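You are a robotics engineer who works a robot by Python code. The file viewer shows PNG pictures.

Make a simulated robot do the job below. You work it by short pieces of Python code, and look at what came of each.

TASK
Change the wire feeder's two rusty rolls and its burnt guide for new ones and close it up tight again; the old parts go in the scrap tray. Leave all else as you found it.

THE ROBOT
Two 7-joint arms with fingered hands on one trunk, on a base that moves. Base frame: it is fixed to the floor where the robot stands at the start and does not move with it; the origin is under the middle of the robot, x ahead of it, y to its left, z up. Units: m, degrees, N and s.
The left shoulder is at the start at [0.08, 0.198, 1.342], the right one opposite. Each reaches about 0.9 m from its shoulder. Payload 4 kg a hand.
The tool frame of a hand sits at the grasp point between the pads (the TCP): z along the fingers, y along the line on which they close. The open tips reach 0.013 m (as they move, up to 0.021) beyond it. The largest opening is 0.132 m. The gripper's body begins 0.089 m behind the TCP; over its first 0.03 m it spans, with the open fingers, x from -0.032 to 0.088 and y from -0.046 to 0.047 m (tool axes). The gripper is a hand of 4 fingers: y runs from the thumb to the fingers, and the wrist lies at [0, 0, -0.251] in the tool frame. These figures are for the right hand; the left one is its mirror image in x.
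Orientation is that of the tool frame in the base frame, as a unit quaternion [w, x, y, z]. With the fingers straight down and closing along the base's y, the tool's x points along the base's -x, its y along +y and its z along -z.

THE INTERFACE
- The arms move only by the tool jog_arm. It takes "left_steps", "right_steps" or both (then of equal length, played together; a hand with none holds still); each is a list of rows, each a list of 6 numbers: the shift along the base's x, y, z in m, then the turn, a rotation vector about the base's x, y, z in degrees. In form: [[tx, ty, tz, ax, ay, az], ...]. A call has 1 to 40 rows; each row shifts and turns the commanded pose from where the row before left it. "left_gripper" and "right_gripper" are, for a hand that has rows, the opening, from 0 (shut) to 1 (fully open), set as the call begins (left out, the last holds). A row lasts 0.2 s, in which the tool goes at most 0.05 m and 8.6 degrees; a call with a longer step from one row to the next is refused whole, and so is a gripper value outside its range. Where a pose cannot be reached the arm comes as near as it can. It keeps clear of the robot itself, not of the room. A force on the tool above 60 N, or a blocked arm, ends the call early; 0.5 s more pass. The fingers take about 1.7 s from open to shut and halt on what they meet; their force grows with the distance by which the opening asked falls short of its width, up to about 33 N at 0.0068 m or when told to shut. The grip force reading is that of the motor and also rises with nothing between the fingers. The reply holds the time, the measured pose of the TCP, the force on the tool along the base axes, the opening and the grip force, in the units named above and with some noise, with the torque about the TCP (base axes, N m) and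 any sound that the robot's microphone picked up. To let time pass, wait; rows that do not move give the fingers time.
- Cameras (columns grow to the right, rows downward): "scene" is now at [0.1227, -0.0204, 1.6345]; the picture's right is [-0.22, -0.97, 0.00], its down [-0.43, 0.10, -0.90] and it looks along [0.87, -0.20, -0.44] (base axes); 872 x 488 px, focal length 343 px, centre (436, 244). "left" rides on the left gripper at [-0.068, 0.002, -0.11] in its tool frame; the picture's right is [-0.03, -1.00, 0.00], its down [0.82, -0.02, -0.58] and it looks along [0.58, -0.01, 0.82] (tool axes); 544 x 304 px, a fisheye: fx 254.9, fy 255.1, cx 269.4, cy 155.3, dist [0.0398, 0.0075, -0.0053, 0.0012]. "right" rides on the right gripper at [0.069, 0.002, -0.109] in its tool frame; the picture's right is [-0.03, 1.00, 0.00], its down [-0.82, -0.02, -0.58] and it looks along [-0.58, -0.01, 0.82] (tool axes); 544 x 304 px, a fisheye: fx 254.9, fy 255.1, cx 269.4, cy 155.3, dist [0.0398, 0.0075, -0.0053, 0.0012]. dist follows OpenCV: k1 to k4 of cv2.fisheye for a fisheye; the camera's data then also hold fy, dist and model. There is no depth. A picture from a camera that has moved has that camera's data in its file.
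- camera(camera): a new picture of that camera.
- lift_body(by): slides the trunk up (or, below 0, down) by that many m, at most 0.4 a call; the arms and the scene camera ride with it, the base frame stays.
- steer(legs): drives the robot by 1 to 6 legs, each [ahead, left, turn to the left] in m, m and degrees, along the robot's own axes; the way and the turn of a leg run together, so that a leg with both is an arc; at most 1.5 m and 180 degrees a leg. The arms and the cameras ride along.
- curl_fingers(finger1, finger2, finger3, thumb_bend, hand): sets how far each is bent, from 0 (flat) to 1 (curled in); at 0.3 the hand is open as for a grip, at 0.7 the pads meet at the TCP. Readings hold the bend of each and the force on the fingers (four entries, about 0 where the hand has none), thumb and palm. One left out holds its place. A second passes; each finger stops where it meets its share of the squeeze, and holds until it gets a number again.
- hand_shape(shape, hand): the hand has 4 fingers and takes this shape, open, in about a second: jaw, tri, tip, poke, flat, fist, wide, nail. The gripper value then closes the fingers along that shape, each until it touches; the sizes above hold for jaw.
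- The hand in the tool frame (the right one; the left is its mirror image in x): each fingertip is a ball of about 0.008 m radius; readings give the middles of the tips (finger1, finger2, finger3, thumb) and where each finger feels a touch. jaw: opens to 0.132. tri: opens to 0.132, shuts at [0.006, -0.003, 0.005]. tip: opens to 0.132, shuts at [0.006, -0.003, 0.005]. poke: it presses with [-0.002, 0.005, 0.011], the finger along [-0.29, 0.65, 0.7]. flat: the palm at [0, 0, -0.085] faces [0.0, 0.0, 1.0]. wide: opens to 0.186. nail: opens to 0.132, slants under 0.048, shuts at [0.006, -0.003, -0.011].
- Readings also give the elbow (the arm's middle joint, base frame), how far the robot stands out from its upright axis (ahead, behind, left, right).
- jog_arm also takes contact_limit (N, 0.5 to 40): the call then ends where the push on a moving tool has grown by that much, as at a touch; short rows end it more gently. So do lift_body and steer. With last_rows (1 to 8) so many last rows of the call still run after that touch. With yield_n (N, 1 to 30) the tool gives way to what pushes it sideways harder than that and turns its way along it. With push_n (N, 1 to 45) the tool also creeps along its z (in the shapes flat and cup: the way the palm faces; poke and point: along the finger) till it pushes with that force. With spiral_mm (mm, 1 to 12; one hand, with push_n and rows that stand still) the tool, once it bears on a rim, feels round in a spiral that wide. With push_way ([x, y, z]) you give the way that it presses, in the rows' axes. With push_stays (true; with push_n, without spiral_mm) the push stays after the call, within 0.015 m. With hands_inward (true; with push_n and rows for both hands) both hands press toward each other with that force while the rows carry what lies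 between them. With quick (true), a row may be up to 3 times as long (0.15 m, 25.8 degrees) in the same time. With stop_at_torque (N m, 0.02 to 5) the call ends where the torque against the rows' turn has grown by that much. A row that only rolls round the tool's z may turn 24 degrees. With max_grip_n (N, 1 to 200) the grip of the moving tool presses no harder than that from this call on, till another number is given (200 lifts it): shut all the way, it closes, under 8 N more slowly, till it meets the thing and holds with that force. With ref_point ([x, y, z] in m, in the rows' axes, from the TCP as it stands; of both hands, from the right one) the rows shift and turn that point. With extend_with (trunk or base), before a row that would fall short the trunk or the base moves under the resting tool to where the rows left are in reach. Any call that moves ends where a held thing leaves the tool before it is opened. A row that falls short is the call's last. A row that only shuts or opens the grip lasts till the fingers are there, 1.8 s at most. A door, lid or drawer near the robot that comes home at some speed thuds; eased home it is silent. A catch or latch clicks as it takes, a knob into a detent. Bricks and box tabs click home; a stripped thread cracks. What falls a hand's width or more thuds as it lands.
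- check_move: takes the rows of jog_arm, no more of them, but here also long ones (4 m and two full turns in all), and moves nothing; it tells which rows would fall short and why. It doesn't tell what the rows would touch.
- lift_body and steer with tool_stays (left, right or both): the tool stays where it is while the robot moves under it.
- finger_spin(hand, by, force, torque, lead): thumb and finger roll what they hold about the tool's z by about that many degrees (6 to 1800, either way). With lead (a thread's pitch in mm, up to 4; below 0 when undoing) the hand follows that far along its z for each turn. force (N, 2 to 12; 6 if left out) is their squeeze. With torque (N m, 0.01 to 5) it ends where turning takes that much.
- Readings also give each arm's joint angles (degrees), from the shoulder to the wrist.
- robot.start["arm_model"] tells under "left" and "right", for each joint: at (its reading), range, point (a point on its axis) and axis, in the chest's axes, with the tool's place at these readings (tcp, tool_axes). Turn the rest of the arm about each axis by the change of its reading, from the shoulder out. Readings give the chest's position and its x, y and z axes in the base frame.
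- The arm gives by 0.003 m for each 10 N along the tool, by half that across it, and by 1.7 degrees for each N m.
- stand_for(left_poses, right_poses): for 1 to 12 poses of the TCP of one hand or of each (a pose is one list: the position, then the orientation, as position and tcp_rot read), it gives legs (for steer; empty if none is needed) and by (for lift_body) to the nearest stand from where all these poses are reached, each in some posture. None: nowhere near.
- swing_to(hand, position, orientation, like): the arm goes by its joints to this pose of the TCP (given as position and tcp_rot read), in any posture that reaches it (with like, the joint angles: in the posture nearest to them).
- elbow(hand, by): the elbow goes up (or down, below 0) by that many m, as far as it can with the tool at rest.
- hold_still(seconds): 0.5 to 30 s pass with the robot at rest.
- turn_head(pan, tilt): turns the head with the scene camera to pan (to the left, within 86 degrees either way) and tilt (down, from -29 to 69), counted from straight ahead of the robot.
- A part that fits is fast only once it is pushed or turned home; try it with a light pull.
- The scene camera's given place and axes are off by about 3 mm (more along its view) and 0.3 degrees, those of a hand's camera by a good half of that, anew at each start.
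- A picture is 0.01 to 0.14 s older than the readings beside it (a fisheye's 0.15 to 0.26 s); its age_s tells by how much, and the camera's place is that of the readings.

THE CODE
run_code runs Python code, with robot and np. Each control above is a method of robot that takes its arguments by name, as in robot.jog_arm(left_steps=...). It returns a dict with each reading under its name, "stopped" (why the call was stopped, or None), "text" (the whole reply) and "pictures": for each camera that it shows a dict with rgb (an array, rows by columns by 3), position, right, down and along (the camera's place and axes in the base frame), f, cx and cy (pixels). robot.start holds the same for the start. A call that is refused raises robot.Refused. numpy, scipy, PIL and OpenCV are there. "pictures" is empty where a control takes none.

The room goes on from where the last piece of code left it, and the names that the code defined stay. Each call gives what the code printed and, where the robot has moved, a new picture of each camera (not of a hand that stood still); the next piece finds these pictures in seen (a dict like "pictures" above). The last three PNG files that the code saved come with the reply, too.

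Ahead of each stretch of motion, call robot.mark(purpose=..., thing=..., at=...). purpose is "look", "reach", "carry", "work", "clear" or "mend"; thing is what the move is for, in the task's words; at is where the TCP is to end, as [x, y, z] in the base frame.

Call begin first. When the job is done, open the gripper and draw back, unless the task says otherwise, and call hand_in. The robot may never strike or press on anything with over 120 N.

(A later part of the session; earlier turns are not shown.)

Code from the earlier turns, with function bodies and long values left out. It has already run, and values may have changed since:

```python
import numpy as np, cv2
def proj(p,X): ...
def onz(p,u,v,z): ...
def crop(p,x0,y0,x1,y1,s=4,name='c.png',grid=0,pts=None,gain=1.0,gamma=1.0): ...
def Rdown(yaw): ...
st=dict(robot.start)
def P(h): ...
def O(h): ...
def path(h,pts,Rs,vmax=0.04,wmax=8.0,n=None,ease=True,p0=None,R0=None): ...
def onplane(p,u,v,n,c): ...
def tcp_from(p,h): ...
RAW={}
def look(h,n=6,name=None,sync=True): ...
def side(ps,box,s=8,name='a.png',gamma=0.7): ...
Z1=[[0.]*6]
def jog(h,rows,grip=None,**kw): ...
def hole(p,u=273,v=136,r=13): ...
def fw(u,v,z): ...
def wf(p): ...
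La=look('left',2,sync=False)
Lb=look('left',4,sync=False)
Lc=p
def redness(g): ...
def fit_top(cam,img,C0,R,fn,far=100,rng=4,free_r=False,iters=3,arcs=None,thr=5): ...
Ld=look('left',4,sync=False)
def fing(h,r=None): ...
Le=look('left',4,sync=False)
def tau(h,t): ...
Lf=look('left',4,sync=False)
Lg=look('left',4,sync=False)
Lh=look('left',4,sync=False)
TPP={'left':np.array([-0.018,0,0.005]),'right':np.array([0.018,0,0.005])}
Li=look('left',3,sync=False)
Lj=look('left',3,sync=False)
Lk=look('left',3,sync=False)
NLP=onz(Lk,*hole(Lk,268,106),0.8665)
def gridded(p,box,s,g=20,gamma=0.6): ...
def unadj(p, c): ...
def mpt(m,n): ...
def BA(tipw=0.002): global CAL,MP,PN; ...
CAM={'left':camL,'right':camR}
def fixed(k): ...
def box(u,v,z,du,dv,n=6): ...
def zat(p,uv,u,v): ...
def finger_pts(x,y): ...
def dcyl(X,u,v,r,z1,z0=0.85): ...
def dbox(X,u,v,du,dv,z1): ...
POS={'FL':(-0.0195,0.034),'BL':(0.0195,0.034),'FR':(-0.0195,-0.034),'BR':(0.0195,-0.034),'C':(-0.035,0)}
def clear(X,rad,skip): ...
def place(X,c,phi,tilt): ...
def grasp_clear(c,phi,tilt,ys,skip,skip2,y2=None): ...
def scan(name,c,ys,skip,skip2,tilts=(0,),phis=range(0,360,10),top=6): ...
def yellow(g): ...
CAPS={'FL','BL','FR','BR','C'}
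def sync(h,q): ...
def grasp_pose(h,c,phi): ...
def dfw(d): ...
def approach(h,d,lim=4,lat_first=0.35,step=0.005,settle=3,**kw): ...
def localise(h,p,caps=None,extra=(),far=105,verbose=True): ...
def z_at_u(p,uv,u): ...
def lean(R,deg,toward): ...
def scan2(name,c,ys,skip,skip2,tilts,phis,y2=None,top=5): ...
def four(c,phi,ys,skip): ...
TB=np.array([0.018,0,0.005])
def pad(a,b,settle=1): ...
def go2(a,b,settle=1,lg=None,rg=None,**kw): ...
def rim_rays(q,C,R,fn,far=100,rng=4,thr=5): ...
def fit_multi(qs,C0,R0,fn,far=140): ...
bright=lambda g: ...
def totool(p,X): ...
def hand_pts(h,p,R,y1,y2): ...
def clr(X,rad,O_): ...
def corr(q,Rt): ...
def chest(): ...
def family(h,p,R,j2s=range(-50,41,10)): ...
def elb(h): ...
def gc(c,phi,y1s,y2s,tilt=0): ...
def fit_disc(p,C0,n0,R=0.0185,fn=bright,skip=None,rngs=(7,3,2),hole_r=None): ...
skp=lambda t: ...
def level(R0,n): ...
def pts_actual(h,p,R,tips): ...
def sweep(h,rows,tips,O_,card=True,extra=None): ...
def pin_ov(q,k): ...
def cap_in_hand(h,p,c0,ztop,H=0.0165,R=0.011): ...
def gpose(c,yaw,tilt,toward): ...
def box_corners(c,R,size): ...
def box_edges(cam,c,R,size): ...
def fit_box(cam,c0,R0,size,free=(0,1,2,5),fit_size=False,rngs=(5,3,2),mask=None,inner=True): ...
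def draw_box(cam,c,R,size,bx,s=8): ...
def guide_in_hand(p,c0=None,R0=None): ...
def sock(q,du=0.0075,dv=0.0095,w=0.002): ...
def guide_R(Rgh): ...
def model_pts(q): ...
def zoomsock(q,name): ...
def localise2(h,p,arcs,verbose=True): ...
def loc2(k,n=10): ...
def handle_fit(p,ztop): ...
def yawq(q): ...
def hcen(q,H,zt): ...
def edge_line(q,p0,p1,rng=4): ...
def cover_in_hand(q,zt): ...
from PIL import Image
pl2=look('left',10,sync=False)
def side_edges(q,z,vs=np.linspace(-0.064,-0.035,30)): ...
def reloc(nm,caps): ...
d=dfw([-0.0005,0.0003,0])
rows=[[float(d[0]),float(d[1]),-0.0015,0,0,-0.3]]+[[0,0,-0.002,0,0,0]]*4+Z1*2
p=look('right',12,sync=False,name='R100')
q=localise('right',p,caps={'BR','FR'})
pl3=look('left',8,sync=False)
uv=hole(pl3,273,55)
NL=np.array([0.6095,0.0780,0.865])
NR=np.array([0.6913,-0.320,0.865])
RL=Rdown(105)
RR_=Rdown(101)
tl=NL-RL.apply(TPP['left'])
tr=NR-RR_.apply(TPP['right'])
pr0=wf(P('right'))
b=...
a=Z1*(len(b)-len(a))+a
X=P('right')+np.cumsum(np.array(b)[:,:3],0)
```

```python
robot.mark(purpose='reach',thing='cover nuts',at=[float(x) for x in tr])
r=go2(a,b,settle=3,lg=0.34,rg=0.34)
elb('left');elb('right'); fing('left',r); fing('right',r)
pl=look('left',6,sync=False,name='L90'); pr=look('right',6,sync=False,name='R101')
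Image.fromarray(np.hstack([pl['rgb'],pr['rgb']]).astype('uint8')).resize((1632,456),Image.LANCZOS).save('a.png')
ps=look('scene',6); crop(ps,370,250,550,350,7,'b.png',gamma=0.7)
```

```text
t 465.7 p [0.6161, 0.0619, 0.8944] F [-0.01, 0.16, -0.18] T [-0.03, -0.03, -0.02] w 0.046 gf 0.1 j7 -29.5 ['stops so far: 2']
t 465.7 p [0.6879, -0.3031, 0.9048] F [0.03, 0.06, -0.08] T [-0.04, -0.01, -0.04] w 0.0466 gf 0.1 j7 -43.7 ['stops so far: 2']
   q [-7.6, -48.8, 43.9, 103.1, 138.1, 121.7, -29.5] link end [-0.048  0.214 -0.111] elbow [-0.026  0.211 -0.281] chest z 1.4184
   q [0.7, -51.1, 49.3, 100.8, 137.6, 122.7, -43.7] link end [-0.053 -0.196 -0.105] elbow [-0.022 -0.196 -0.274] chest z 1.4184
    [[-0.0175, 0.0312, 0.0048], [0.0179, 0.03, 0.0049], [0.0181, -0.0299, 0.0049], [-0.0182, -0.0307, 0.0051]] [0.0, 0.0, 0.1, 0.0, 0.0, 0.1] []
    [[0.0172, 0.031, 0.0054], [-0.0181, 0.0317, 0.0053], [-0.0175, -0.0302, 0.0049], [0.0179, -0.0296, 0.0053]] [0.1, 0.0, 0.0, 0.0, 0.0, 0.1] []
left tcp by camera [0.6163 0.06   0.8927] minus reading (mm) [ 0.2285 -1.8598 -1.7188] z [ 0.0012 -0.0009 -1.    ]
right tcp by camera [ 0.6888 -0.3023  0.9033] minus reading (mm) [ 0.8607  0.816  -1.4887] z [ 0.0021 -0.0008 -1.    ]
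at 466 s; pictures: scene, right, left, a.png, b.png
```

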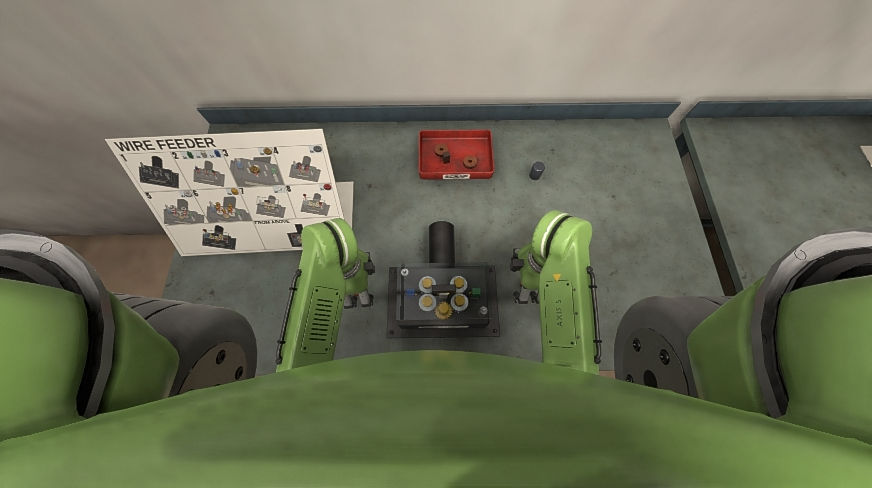

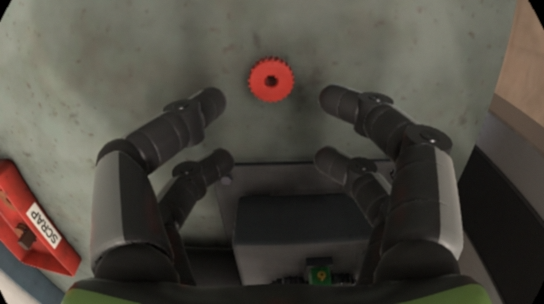

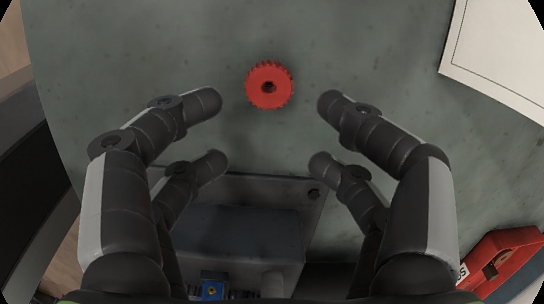

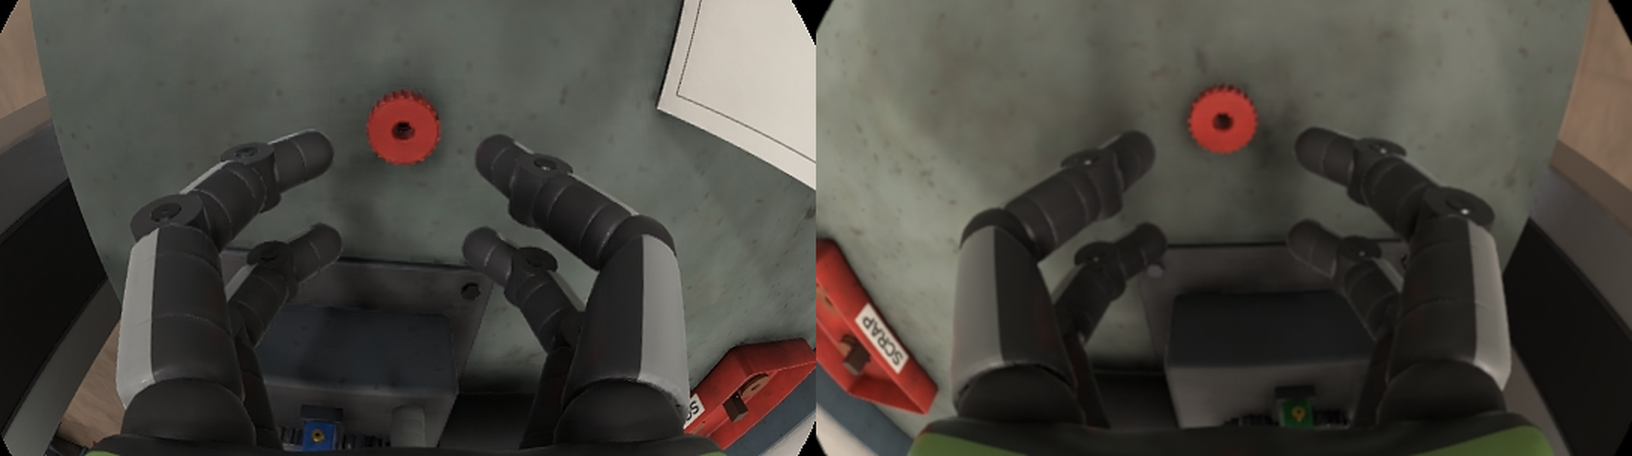

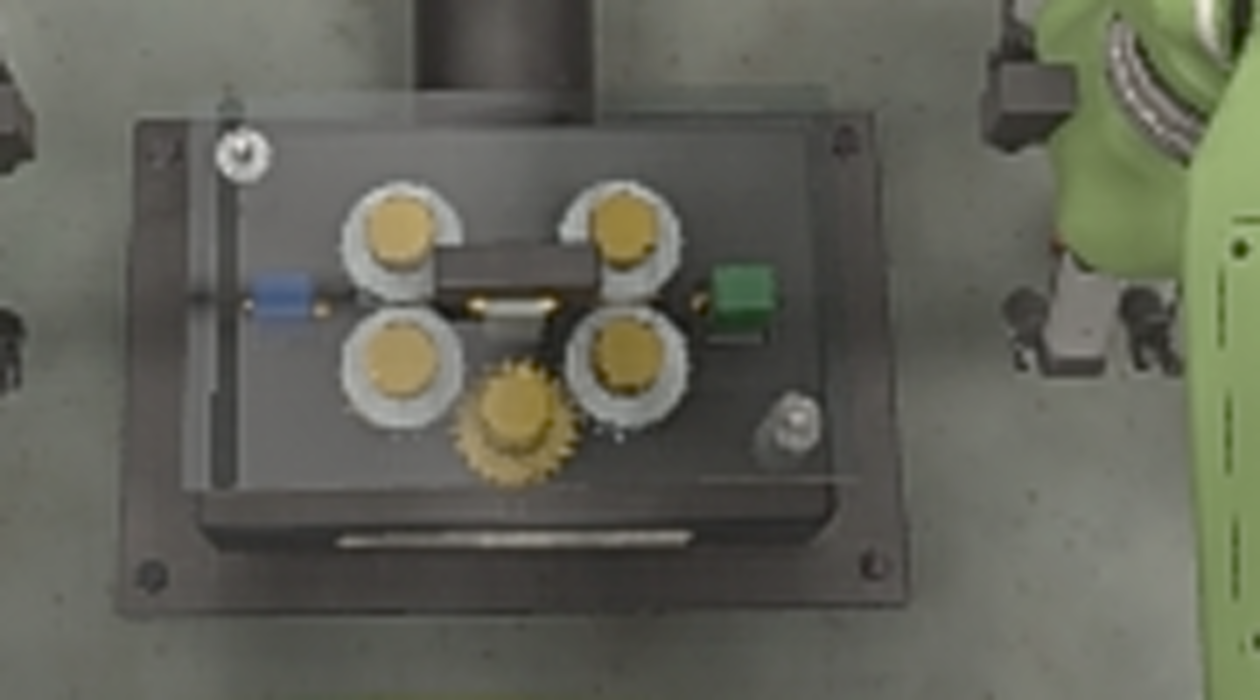

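```python
def nut_tool(h,p,zt,uv0=None,R=0.0135):
    """nut's top centre in the tool frame, by hole and by rim"""
    uv0=proj(CAM[h],[TPP[h][0],0,zt]) if uv0 is None else uv0
    uv=hole(p,*uv0); t=onplane(CAM[h],*uv,[0,0,1],zt)
    img=p['rgb']
    a=fit_top(CAM[h],img,t,R,redness,far=95,rng=5,free_r=True)
    return uv,t,a
for h,p in (('left',pl),('right',pr)):
    zt=(p['tcp'][2]+P(h)[2])/2-0.865
    uv,t,a=nut_tool(h,p,zt); print(h,zt,uv,t,a)
    pos=(p['tcp']+P(h))/2; print('  world',pos+O(h).apply(a[0]))
side([pl,pr],(235,45,310,120),8,'a.png',0.8)
```

```text
left 0.028540624340600784 (267.83202800210256, 86.72924929516893) [-0.0182  0.0009  0.0285] (array([-0.0175,  0.0005,  0.0285]), 0.01355904931040064, 0.17537741322026618, 96)
  world [0.6111 0.0777 0.865 ]
right 0.039055637499730844 (270.9296137401862, 80.91886031770034) [ 0.0166 -0.0002  0.0391] (array([ 0.0169, -0.0003,  0.0391]), 0.014174562735769895, 0.181293979254224, 96)
  world [ 0.6918 -0.3191  0.8649]
at 466 s; pictures: a.png
```

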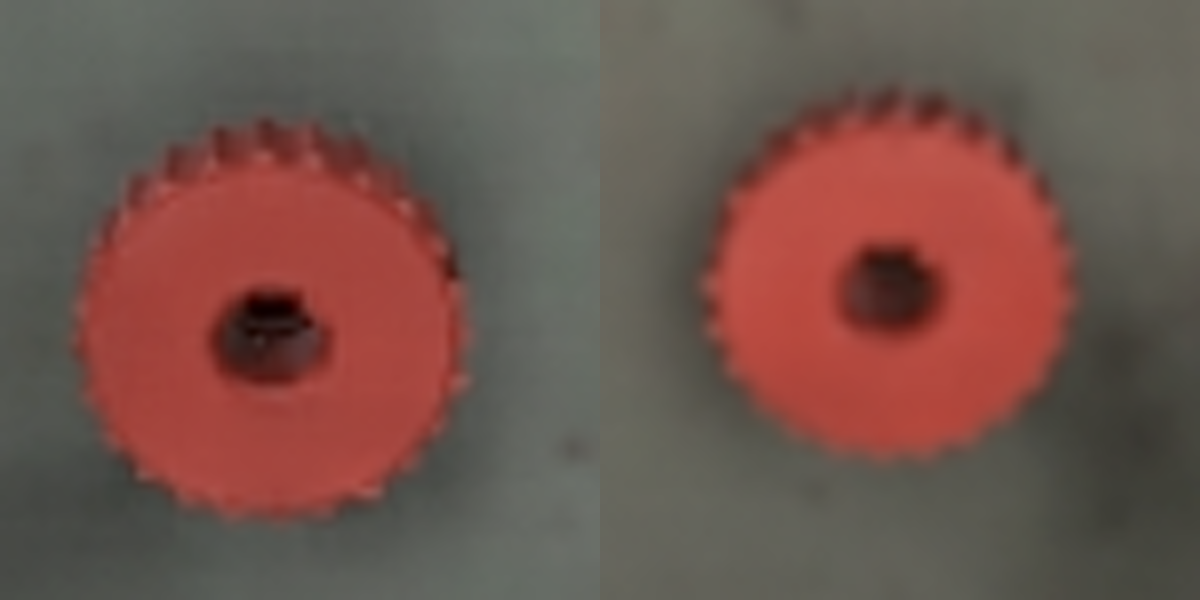

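```python
h='left'; d=O(h).apply(np.array([-0.0178,0.0006,0.0285])-np.array([-0.018,0,0.0015]))
robot.mark(purpose='reach',thing='left cover nut',at=[float(x) for x in P(h)+d])
r=approach(h,d,lim=5,step=0.005,settle=3,grip=0.28)
p=look(h,4,sync=False,name='L91'); zt=(p['tcp'][2]+P(h)[2])/2-0.865; print(zt,nut_tool(h,p,zt)); fing(h,r)
crop(p,190,50,360,170,6,'a.png')
```

```text
t 467.7 p [0.6149, 0.0605, 0.8699] F [-0.31, -0.01, 0.24] T [0.02, -0.02, 0.04] w 0.036 gf 0.1 j7 -26.1 ['stops so far: 2']
left tcp by camera [0.6155 0.0594 0.868 ] minus reading (mm) [ 0.6186 -1.0885 -1.9034] z [ 0.0007 -0.0013 -1.    ]
0.003948291388026659 ((268.69139950958134, 102.65852329488693), array([-0.019 ,  0.0004,  0.0039]), (array([-0.0186,  0.0001,  0.0039]), 0.01373187576238552, 0.22614533045547908, 96))
    [[-0.0176, 0.0257, 0.0048], [0.0186, 0.0264, 0.0055], [0.0183, -0.0254, 0.006], [-0.0174, -0.0262, 0.0053]] [0.1, 0.0, 0.0, 0.1, 0.0, 0.1] []
at 468 s; pictures: scene, left, a.png
```

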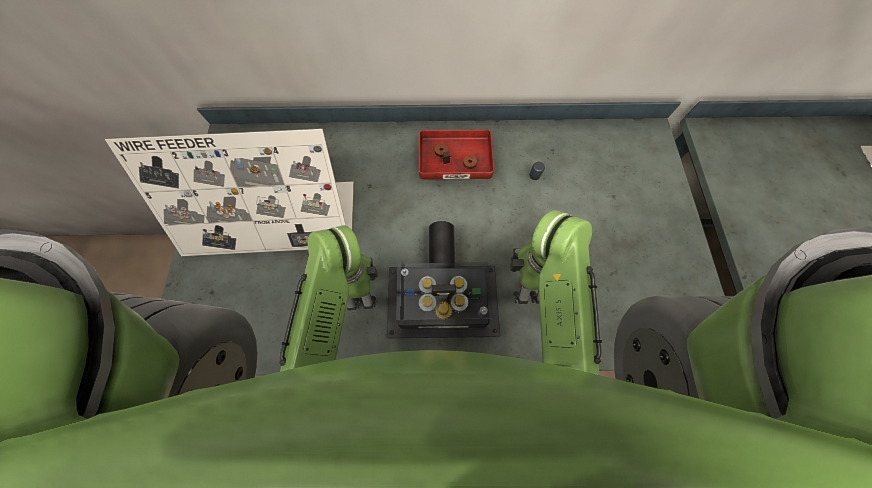

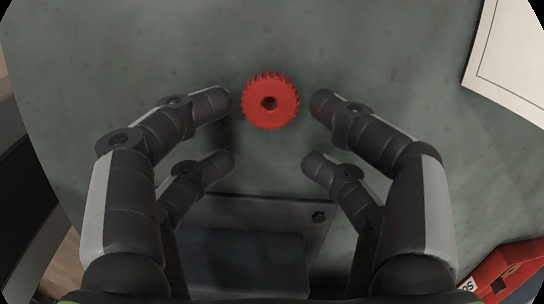

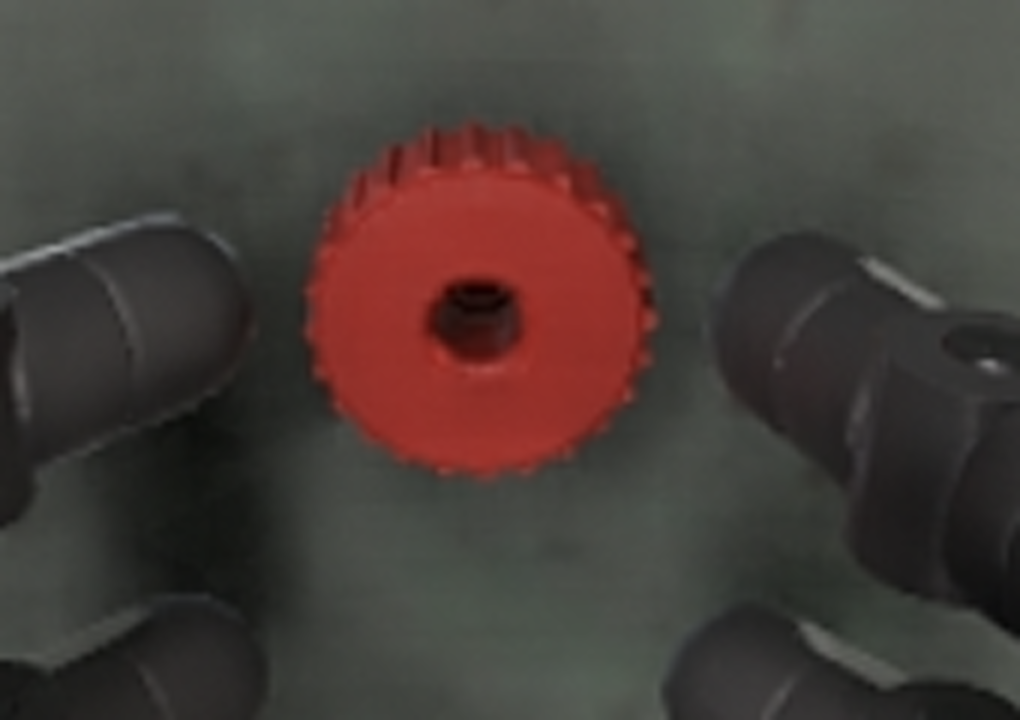

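```python
d=O(h).apply([-0.0008,0,0.0013])
r=jog(h,[list(map(float,np.r_[d,0,0,0]))]+Z1*7,grip=0.0,max_grip_n=20); fing(h,r)
p=look(h,6,sync=False,name='L92'); zt=(p['tcp'][2]+P(h)[2])/2-0.865; print(zt,nut_tool(h,p,zt))
crop(p,190,50,360,170,6,'a.png')
```

```text
t 469.8 p [0.6136, 0.0596, 0.8678] F [0.05, 0.03, 0.02] T [-0.01, -0.01, 0.0] w 0.0151 gf 19.7 j7 -26.1 ['stops so far: 2']
    [[-0.0185, 0.0176, 0.0035], [0.0178, 0.0052, 0.0041], [0.0184, -0.0036, 0.0039], [-0.0185, -0.0184, 0.005]] [16.9, 0.0, 0.0, 0.0, 16.9, 0.0] ['left_touch: [[-0.0177, 0.0124, 0.0035], -, -, [-0.0189, -0.0129, 0.0042]]']
left tcp by camera [0.6161 0.0607 0.8667] minus reading (mm) [ 2.4962  1.1012 -1.125 ] z [ 0.002  -0.0006 -1.    ]
0.0022375196317322432 ((267.4945742137208, 106.5523266507265), array([-0.0177,  0.0009,  0.0022]), (array([-0.0159,  0.0007,  0.0022]), 0.01307584430420486, 0.40005854658786916, 96))
at 470 s; pictures: scene, left, a.png
```

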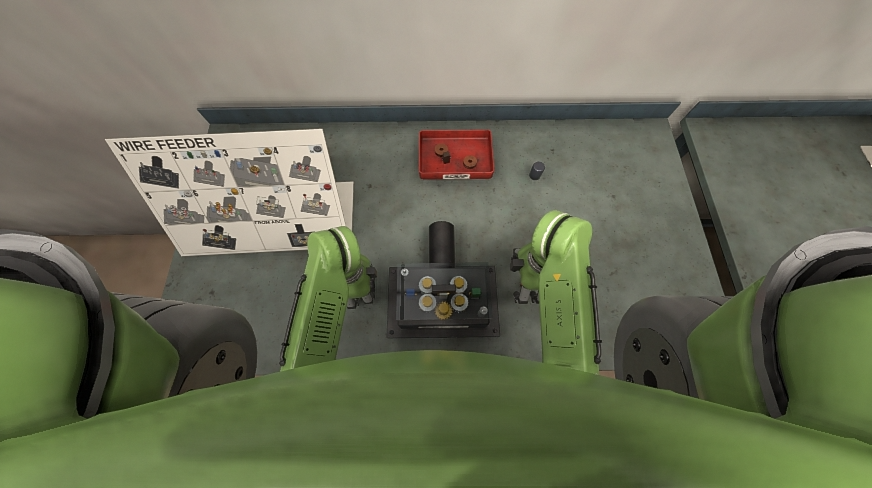

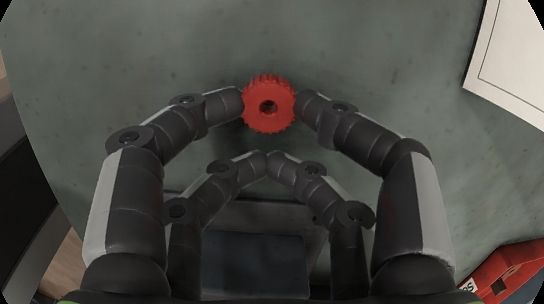

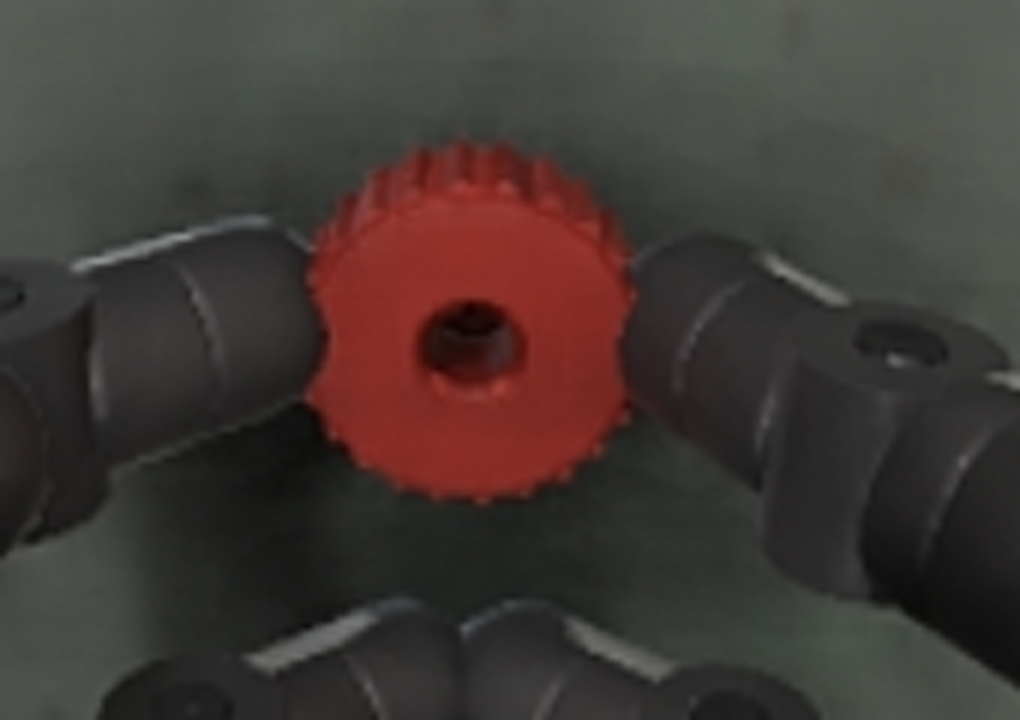

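```python
SL=fw(0.042,0.0817,0.9635); SR=fw(-0.0424,-0.0824,0.9635)
tn=np.array([-0.0177,0.0007,0.0022]); Rt=Rdown(192)
tgt=SL-Rt.apply([tn[0],tn[1],0]); tgt[2]=0.993
p0=wf(P(h))
rows=path(h,[fw(p0[0],p0[1],0.90),fw(0.036,0.172,0.965),fw(0.05,0.13,0.999),tgt],[O(h),Rdown(130),Rdown(165),Rt],vmax=0.02,wmax=7.5)
X=P(h)+np.cumsum(np.array(rows)[:,:3],0); print(np.c_[np.array([wf(x) for x in X]),105+np.cumsum(np.array(rows)[:,5])])
c=robot.check_move(left_steps=rows)['text']; print(c)
robot.mark(purpose='carry',thing='left cover nut',at=[float(x) for x in tgt])
if c.startswith('every row'):
    r=jog(h,rows+Z1*3); fing(h,r); elb(h)
    p=look(h,8,sync=False,name='L93')
    Image.fromarray(p['rgb'].astype('uint8')).resize((1088,608),Image.LANCZOS).save('a.png')
```

```text
[[  0.0282   0.1855   0.8743 105.    ]
 [  0.0282   0.1855   0.8891 105.    ]
 [  0.0284   0.1852   0.9078 107.8105]
 [  0.03     0.1826   0.9281 114.6935]
 [  0.0327   0.1782   0.9476 121.5765]
 [  0.0355   0.1731   0.9627 128.4595]
 [  0.038    0.1674   0.9729 135.3821]
 [  0.0408   0.1602   0.9823 142.315 ]
 [  0.0436   0.1517   0.9903 149.248 ]
 [  0.0465   0.1424   0.9961 156.1809]
 [  0.0493   0.1325   0.9989 163.1139]
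 [  0.052    0.1222   0.999  170.0469]
 [  0.0545   0.1107   0.9985 176.9798]
 [  0.0569   0.0982   0.9969 183.9128]
 [  0.0589   0.0875   0.9945 189.4591]
 [  0.0597   0.0827   0.993  191.8857]]
every row is in reach
left fingertips at the last pose, as now bent (base frame): [[0.651, -0.055, 0.988], [0.683, -0.035, 0.988], [0.681, -0.026, 0.988], [0.643, -0.02, 0.988]]
t 473.7 p [0.6643, -0.0337, 0.9906] F [-0.23, 0.06, -0.44] T [0.01, -0.01, -0.03] w 0.0147 gf 20.3 j7 57.8 ['stops so far: 2']
    [[-0.0185, 0.0176, 0.0035], [0.0178, 0.0063, 0.0042], [0.0184, -0.0036, 0.0039], [-0.0185, -0.0184, 0.005]] [17.8, 0.0, 0.0, 0.0, 17.9, 0.0] ['left_touch: [[-0.0178, 0.0125, 0.0042], -, -, [-0.0197, -0.013, 0.004]]']
   q [-28.8, -40.2, 55.7, 98.4, 117.6, 150.9, 57.8] link end [-0.017  0.25  -0.128] elbow [ 0.053  0.211 -0.28 ] chest z 1.4327
left tcp by camera [ 0.6643 -0.0331  0.9914] minus reading (mm) [-0.0064  0.6304  0.8377] z [-0.0007 -0.0012 -1.    ]
at 474 s; pictures: scene, left, a.png
```

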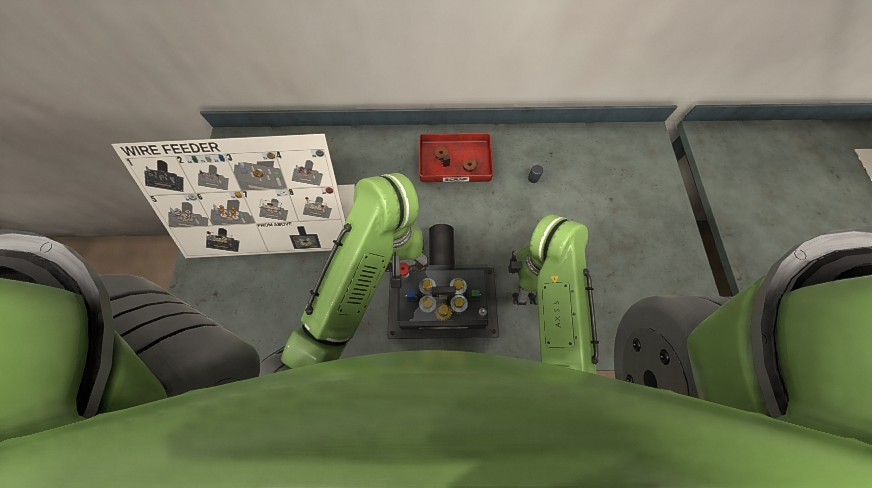

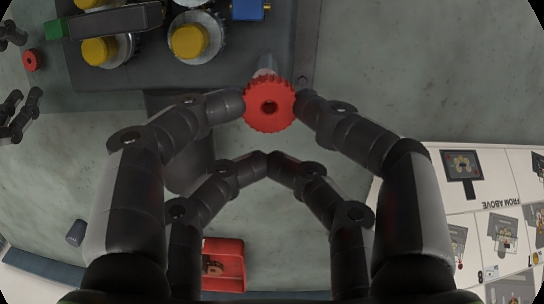

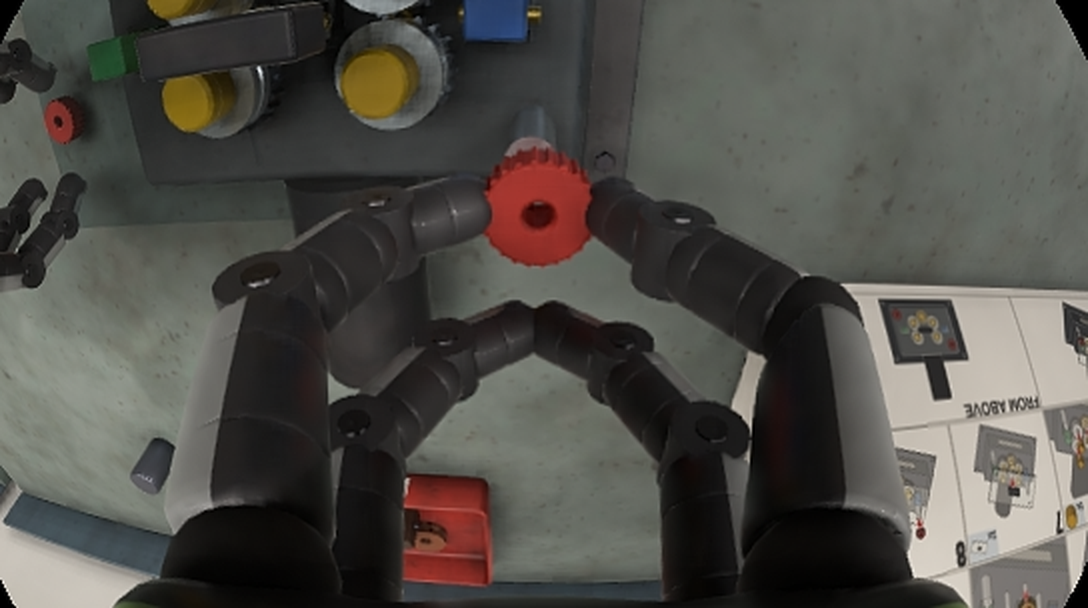

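```python
q=localise(h,p,caps={'BL','BR'})
def nut_far(h,p,zt,arcs=((-62,62),)):
    uv=hole(p,*proj(CAM[h],[TPP[h][0],0,zt])); t=onplane(CAM[h],*uv,[0,0,1],zt)
    a=fit_top(CAM[h],p['rgb'],t,0.0135,redness,rng=5,free_r=True,arcs=arcs)
    return uv,t,a
print(nut_far(h,p,0.0022))
for nm in ('L91','L92'): print(nm,nut_far(h,RAW[nm][1],0.0022))
print('stud in tool',totool(q,SL),'by reading',O(h).inv().apply(SL-P(h)))
pts=[proj(q,SL+[0,0,-0.011]+0.008*np.array([np.cos(a),np.sin(a),0])) for a in np.linspace(0,6.28,30)]+[proj(q,SL+[0,0,-0.0535]+0.008*np.array([np.cos(a),np.sin(a),0])) for a in np.linspace(0,6.28,30)]
pts+=[proj(CAM[h],np.array([-0.0172,0.0005,0.0022])+0.0135*np.array([np.cos(a),np.sin(a),0])) for a in np.linspace(0,6.28,40)]
pts+=[proj(CAM[h],np.array([-0.0172,0.0005,0.0122])+0.0135*np.array([np.cos(a),np.sin(a),0])) for a in np.linspace(2,4.28,14)]
crop(p,225,40,315,140,10,'a.png',pts=pts,gamma=0.7)
ps=look('scene',8); crop(ps,385,250,425,290,20,'b.png',gamma=0.8,pts=[proj(ps,SL),proj(ps,SL+[0,0,0.0255])])
```

```text
localised: n 100 median px 0.44 shift mm [ 0.2 -0.1 -1. ] tcp (u,v,z) [0.0606 0.0848 0.9904] tilt [-0.0009  0.0002 -1.    ]
((268.9359593727844, 107.25631090372471), array([-0.0174,  0.0002,  0.0022]), (array([-0.0171,  0.0003,  0.0022]), 0.013359359903438664, 0.1528126413754846, 62))
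L91 ((268.69139950958134, 102.65852329488693), array([-0.0198,  0.0004,  0.0022]), (array([-0.0192, -0.    ,  0.0022]), 0.013412150119041807, 0.1817045997851872, 62))
L92 ((267.4945742137208, 106.5523266507265), array([-0.0178,  0.0009,  0.0022]), (array([-0.0171,  0.0007,  0.0022]), 0.014086302523156694, 0.2439051517084977, 62))
stud in tool [-0.0186  0.0029  0.027 ] by reading [-0.0183  0.0023  0.0271]
at 474 s; pictures: a.png, b.png
```

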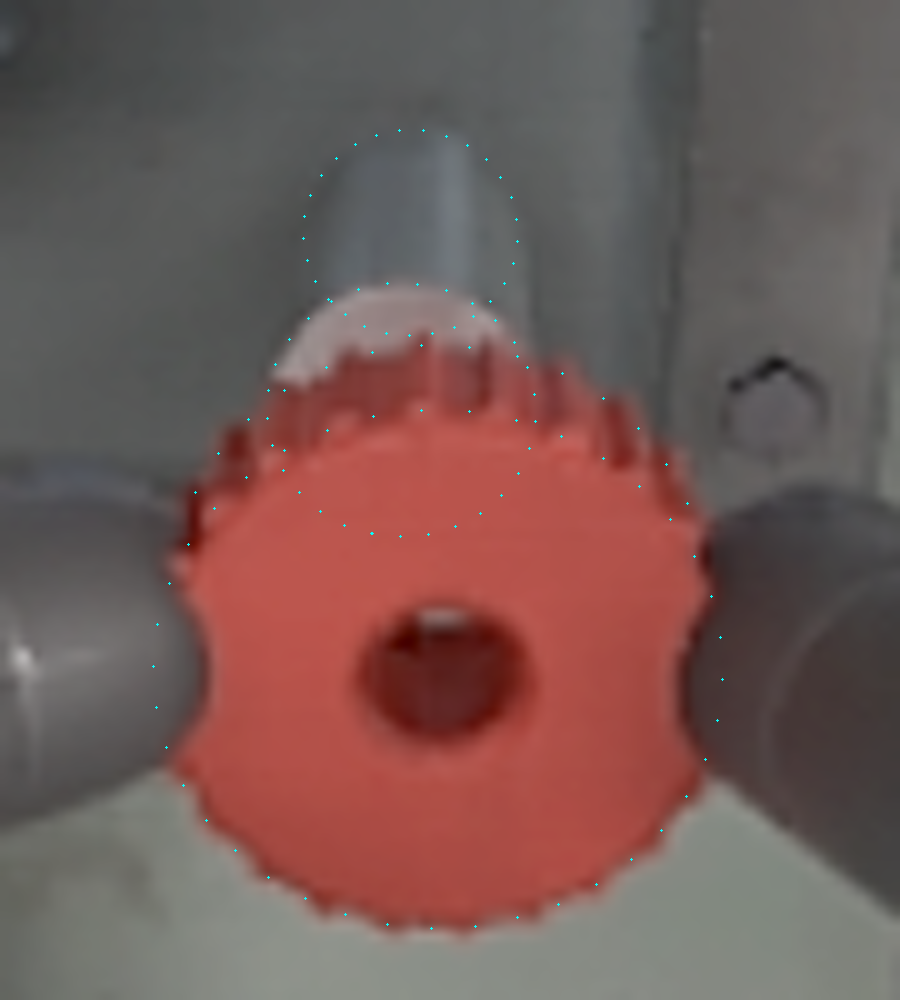

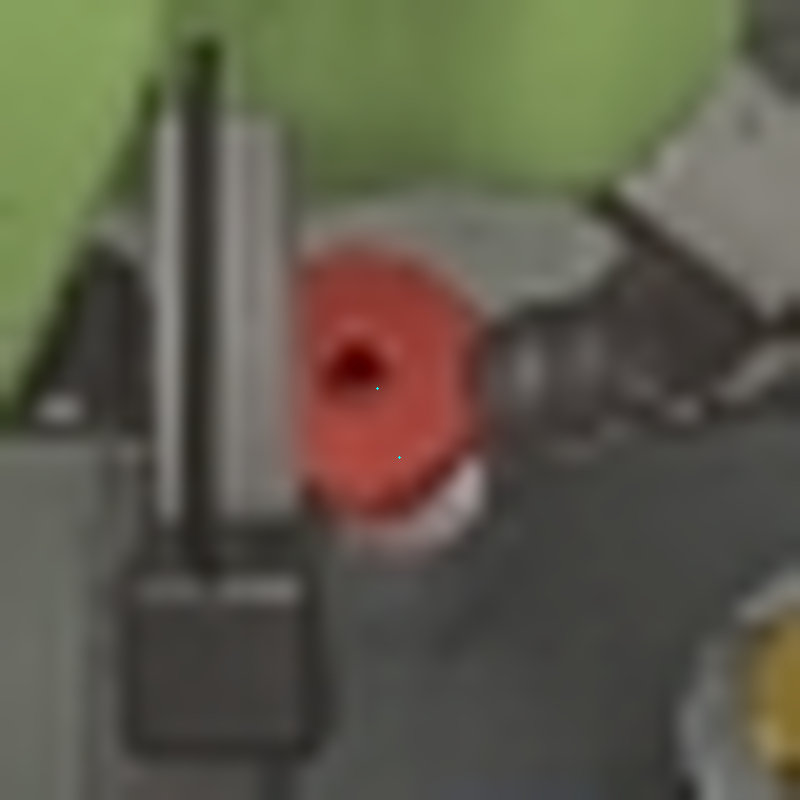

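```python
d=q['R'].apply([-0.0014,0.0026,0.0060])
r=approach(h,d,lim=5,step=0.002,settle=3,lat_first=0.6)
p=look(h,10,sync=False,name='L94'); q=localise(h,p,caps={'BL','BR'}); print(nut_far(h,p,0.0022)); print('stud in tool',totool(q,SL),'by reading',O(h).inv().apply(SL-P(h)))
def showpost(h,p,q,S,tn,name='a.png'):
    cs=lambda a:np.array([np.cos(a),np.sin(a),0])
    pts=[proj(q,S+[0,0,dz]+0.008*cs(a)) for a in np.linspace(0,6.28,30) for dz in (-0.011,-0.0535)]
    pts+=[proj(CAM[h],np.array(tn)+0.0135*cs(a)) for a in np.linspace(0,6.28,40)]
    crop(p,225,40,315,140,10,name,pts=pts,gamma=0.7)
showpost(h,p,q,SL,[-0.0172,0.0004,0.0022])
```

```text
t 475.8 p [0.6633, -0.0376, 0.9853] F [-0.08, 0.35, -0.31] T [-0.04, 0.0, 0.03] w 0.0147 gf 20.1 j7 59.5 ['stops so far: 2']
left tcp by camera [ 0.6649 -0.0375  0.984 ] minus reading (mm) [ 1.5714  0.1479 -1.3412] z [-0.0002 -0.0016 -1.    ]
  localised: n 98 median px 0.21 shift mm [ 0.3 -0.1  0.4] tcp (u,v,z) [0.0604 0.0804 0.9844] tilt [ 0.     -0.0016 -1.    ]
((268.9086508544966, 107.18443788182472), array([-0.0175,  0.0002,  0.0022]), (array([-0.0172,  0.0004,  0.0022]), 0.013378926147428024, 0.1587801964325386, 62))
stud in tool [-0.0184 -0.0015  0.0209] by reading [-0.0165 -0.0013  0.0218]
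at 476 s; pictures: scene, left, a.png
```

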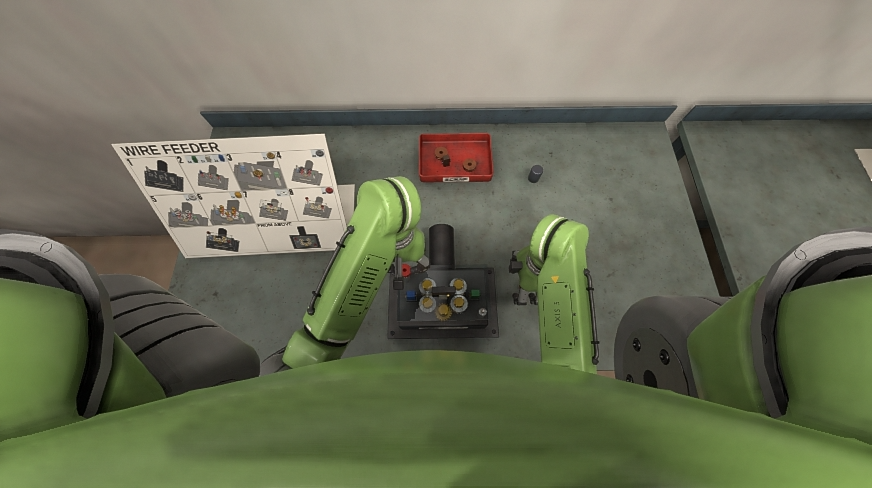

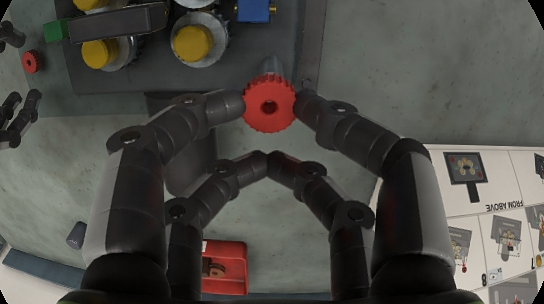

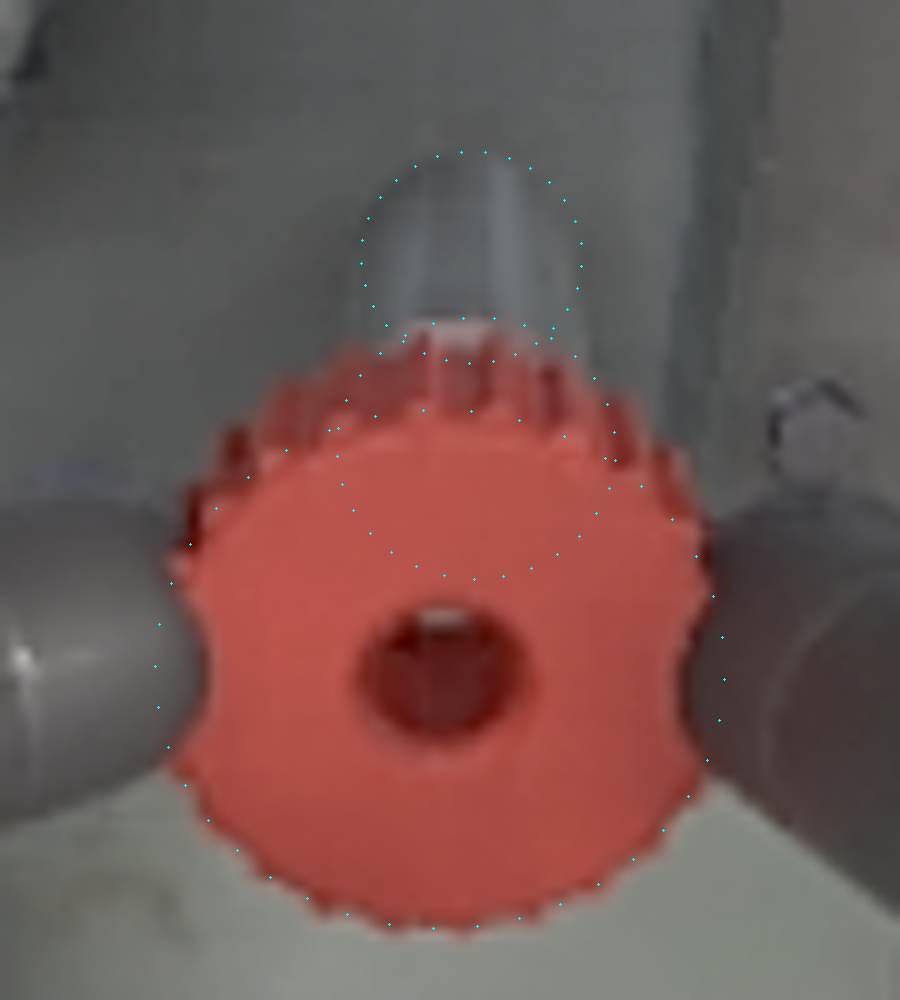

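```python
d=q['R'].apply([-0.0010,-0.0014,0.0065])
r=approach(h,d,lim=3,step=0.0011,settle=2,lat_first=0.3); fing(h,r)
p=look(h,10,sync=False,name='L95'); q=localise(h,p,caps={'BL','BR'}); print(nut_far(h,p,0.0022)); print('stud in tool',totool(q,SL),'by reading',O(h).inv().apply(SL-P(h)))
showpost(h,p,q,SL,[-0.0172,0.0004,0.0022])
```

```text
t 477.8 p [0.6615, -0.0341, 0.9791] F [1.5, 1.4, -1.9] T [0.05, -0.03, -0.06] w 0.0138 gf 20.5 j7 60.6 ['stops so far: 2', "stopped in row 7 (left hand): the force on the tool changed by as much as was asked; the commanded pose now lies on the row's line, as far along as the tool got"]
    [[-0.0185, 0.0161, 0.0041], [0.0178, 0.0063, 0.0042], [0.0184, -0.0036, 0.0039], [-0.018, -0.0163, 0.0039]] [14.6, 0.1, 0.0, 0.0, 17.4, 0.1] ['left_touch: [[-0.0173, 0.0148, 0.0038], -, -, [-0.0174, -0.0121, 0.0038]]']
left tcp by camera [ 0.6626 -0.0347  0.9784] minus reading (mm) [ 1.1302 -0.5843 -0.7496] z [ 0.001  -0.0011 -1.    ]
  localised: n 96 median px 0.30 shift mm [-0.1 -0.4 -0.4] tcp (u,v,z) [0.0583 0.0833 0.9779] tilt [ 0.0006 -0.0003 -1.    ]
((266.25409322564803, 109.58304126242359), array([-0.0162,  0.0014,  0.0022]), (array([-0.0157,  0.0013,  0.0022]), 0.013157659550893711, 0.16020850374832982, 62))
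stud in tool [-0.0163  0.0014  0.0144] by reading [-0.0155  0.0025  0.0156]
at 478 s; pictures: scene, left, a.png
```

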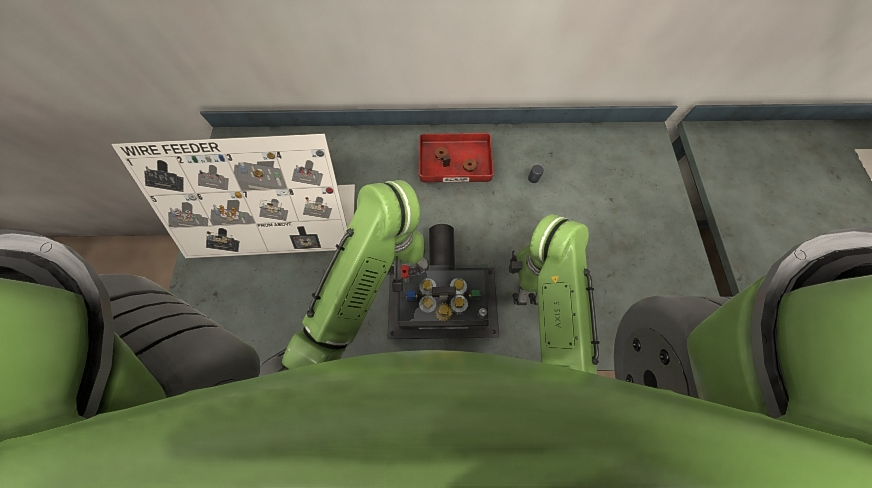

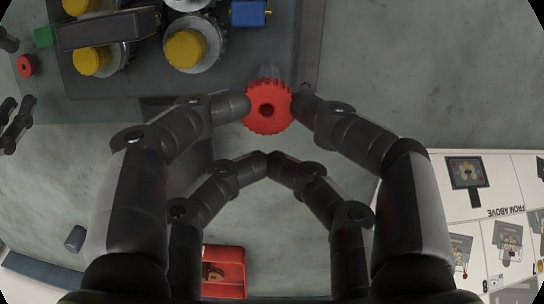

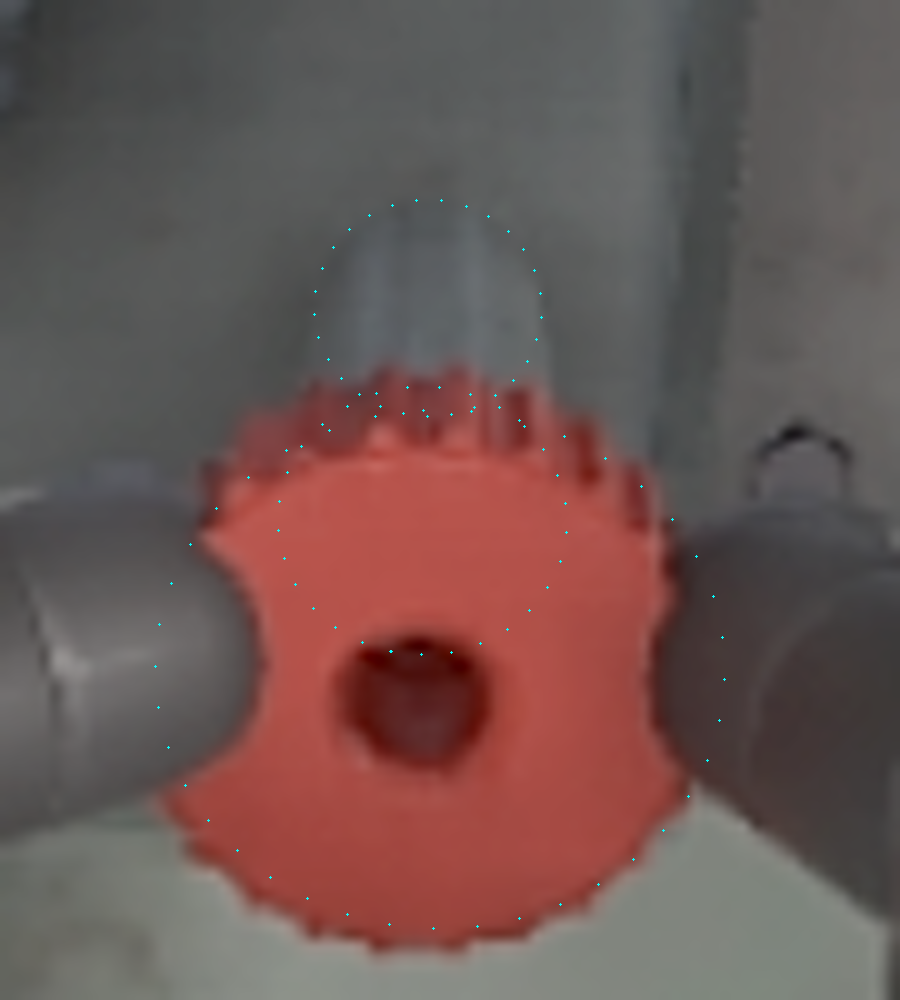

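```python
ks=[k for k in RAW if RAW[k][0]=='left']; print(ks)
for k in ks[:30]:
    t,R=tcp_from(RAW[k][1],'left'); print(k,wf(t))
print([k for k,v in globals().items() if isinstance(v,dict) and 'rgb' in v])
```

```text
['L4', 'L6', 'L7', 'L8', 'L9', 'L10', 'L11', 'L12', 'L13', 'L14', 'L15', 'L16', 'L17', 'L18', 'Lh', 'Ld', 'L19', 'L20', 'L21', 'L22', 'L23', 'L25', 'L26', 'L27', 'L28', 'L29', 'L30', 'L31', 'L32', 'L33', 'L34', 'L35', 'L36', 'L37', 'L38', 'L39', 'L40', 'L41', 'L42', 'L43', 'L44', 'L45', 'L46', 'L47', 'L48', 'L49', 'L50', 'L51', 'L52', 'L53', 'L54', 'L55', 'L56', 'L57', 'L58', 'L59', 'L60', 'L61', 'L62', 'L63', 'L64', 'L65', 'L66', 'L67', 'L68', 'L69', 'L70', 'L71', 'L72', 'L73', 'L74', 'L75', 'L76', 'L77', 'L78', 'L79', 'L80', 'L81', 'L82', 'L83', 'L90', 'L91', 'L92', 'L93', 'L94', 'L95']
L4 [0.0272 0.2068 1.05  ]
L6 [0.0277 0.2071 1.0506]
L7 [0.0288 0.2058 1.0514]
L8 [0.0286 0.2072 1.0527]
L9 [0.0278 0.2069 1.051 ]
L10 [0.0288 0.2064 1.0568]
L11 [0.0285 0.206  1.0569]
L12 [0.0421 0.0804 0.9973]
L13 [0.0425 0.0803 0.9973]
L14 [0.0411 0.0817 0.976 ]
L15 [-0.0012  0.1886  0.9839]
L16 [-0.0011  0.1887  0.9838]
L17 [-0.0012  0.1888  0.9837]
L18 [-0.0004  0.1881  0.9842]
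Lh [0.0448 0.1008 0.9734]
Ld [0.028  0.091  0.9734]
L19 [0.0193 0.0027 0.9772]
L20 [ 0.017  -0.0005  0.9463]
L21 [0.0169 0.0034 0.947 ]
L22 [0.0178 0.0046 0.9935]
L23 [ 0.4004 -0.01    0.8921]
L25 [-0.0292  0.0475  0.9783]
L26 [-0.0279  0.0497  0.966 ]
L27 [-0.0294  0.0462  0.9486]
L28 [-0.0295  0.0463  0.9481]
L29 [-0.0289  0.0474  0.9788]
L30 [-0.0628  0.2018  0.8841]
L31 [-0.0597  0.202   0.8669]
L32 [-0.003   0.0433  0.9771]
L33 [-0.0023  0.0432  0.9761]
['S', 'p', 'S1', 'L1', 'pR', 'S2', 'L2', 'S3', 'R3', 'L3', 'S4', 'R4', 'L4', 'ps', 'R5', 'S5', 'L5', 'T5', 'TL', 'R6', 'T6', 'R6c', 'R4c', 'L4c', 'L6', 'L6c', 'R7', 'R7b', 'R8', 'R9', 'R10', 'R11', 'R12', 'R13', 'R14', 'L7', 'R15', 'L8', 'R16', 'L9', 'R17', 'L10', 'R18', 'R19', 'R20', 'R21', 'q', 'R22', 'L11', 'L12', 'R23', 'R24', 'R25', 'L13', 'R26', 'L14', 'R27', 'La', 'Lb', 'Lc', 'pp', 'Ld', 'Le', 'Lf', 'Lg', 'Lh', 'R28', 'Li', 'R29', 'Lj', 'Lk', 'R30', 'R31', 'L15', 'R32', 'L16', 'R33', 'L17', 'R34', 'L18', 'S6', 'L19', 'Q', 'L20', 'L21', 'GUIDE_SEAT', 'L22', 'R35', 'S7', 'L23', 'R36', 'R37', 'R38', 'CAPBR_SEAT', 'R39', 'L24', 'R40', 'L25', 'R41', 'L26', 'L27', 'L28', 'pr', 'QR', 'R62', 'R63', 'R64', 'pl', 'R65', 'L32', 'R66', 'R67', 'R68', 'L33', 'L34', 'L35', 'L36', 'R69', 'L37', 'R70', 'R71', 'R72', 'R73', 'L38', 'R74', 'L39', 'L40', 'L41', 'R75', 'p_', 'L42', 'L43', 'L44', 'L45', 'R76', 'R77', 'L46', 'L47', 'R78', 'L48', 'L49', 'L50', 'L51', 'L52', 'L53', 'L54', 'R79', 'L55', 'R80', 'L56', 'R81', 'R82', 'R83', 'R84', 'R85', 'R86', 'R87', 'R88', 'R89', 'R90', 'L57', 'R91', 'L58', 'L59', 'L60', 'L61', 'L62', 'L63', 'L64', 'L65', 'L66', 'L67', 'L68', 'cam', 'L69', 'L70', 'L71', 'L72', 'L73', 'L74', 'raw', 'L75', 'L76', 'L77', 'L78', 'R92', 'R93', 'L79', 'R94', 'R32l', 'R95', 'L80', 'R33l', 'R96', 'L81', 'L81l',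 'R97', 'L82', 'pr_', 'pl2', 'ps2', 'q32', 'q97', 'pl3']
at 478 s; pictures: none, as the robot has not moved
```

```python
L=[La,Lb,Lc,Ld,Le,Lf,Lg,Lh,Li,Lj,Lk,RAW['L94'][1],RAW['L95'][1],RAW['L91'][1],RAW['L92'][1]]
ims=[]
for k in L:
    im=cv2.resize((255*(k['rgb'][60:145,225:315]/255.)**0.7).astype(np.uint8),None,fx=3,fy=3,interpolation=cv2.INTER_CUBIC)
    t=k['tcp'] if 'tcp' in k else tcp_from(k,'left')[0]
    cv2.putText(im,'%.4f'%t[2],(5,20),0,0.6,(255,255,0),1); ims.append(im)
Image.fromarray(np.vstack([np.hstack(ims[i:i+5]) for i in (0,5,10)])).save('a.png')
```

```text
at 478 s; pictures: a.png
```

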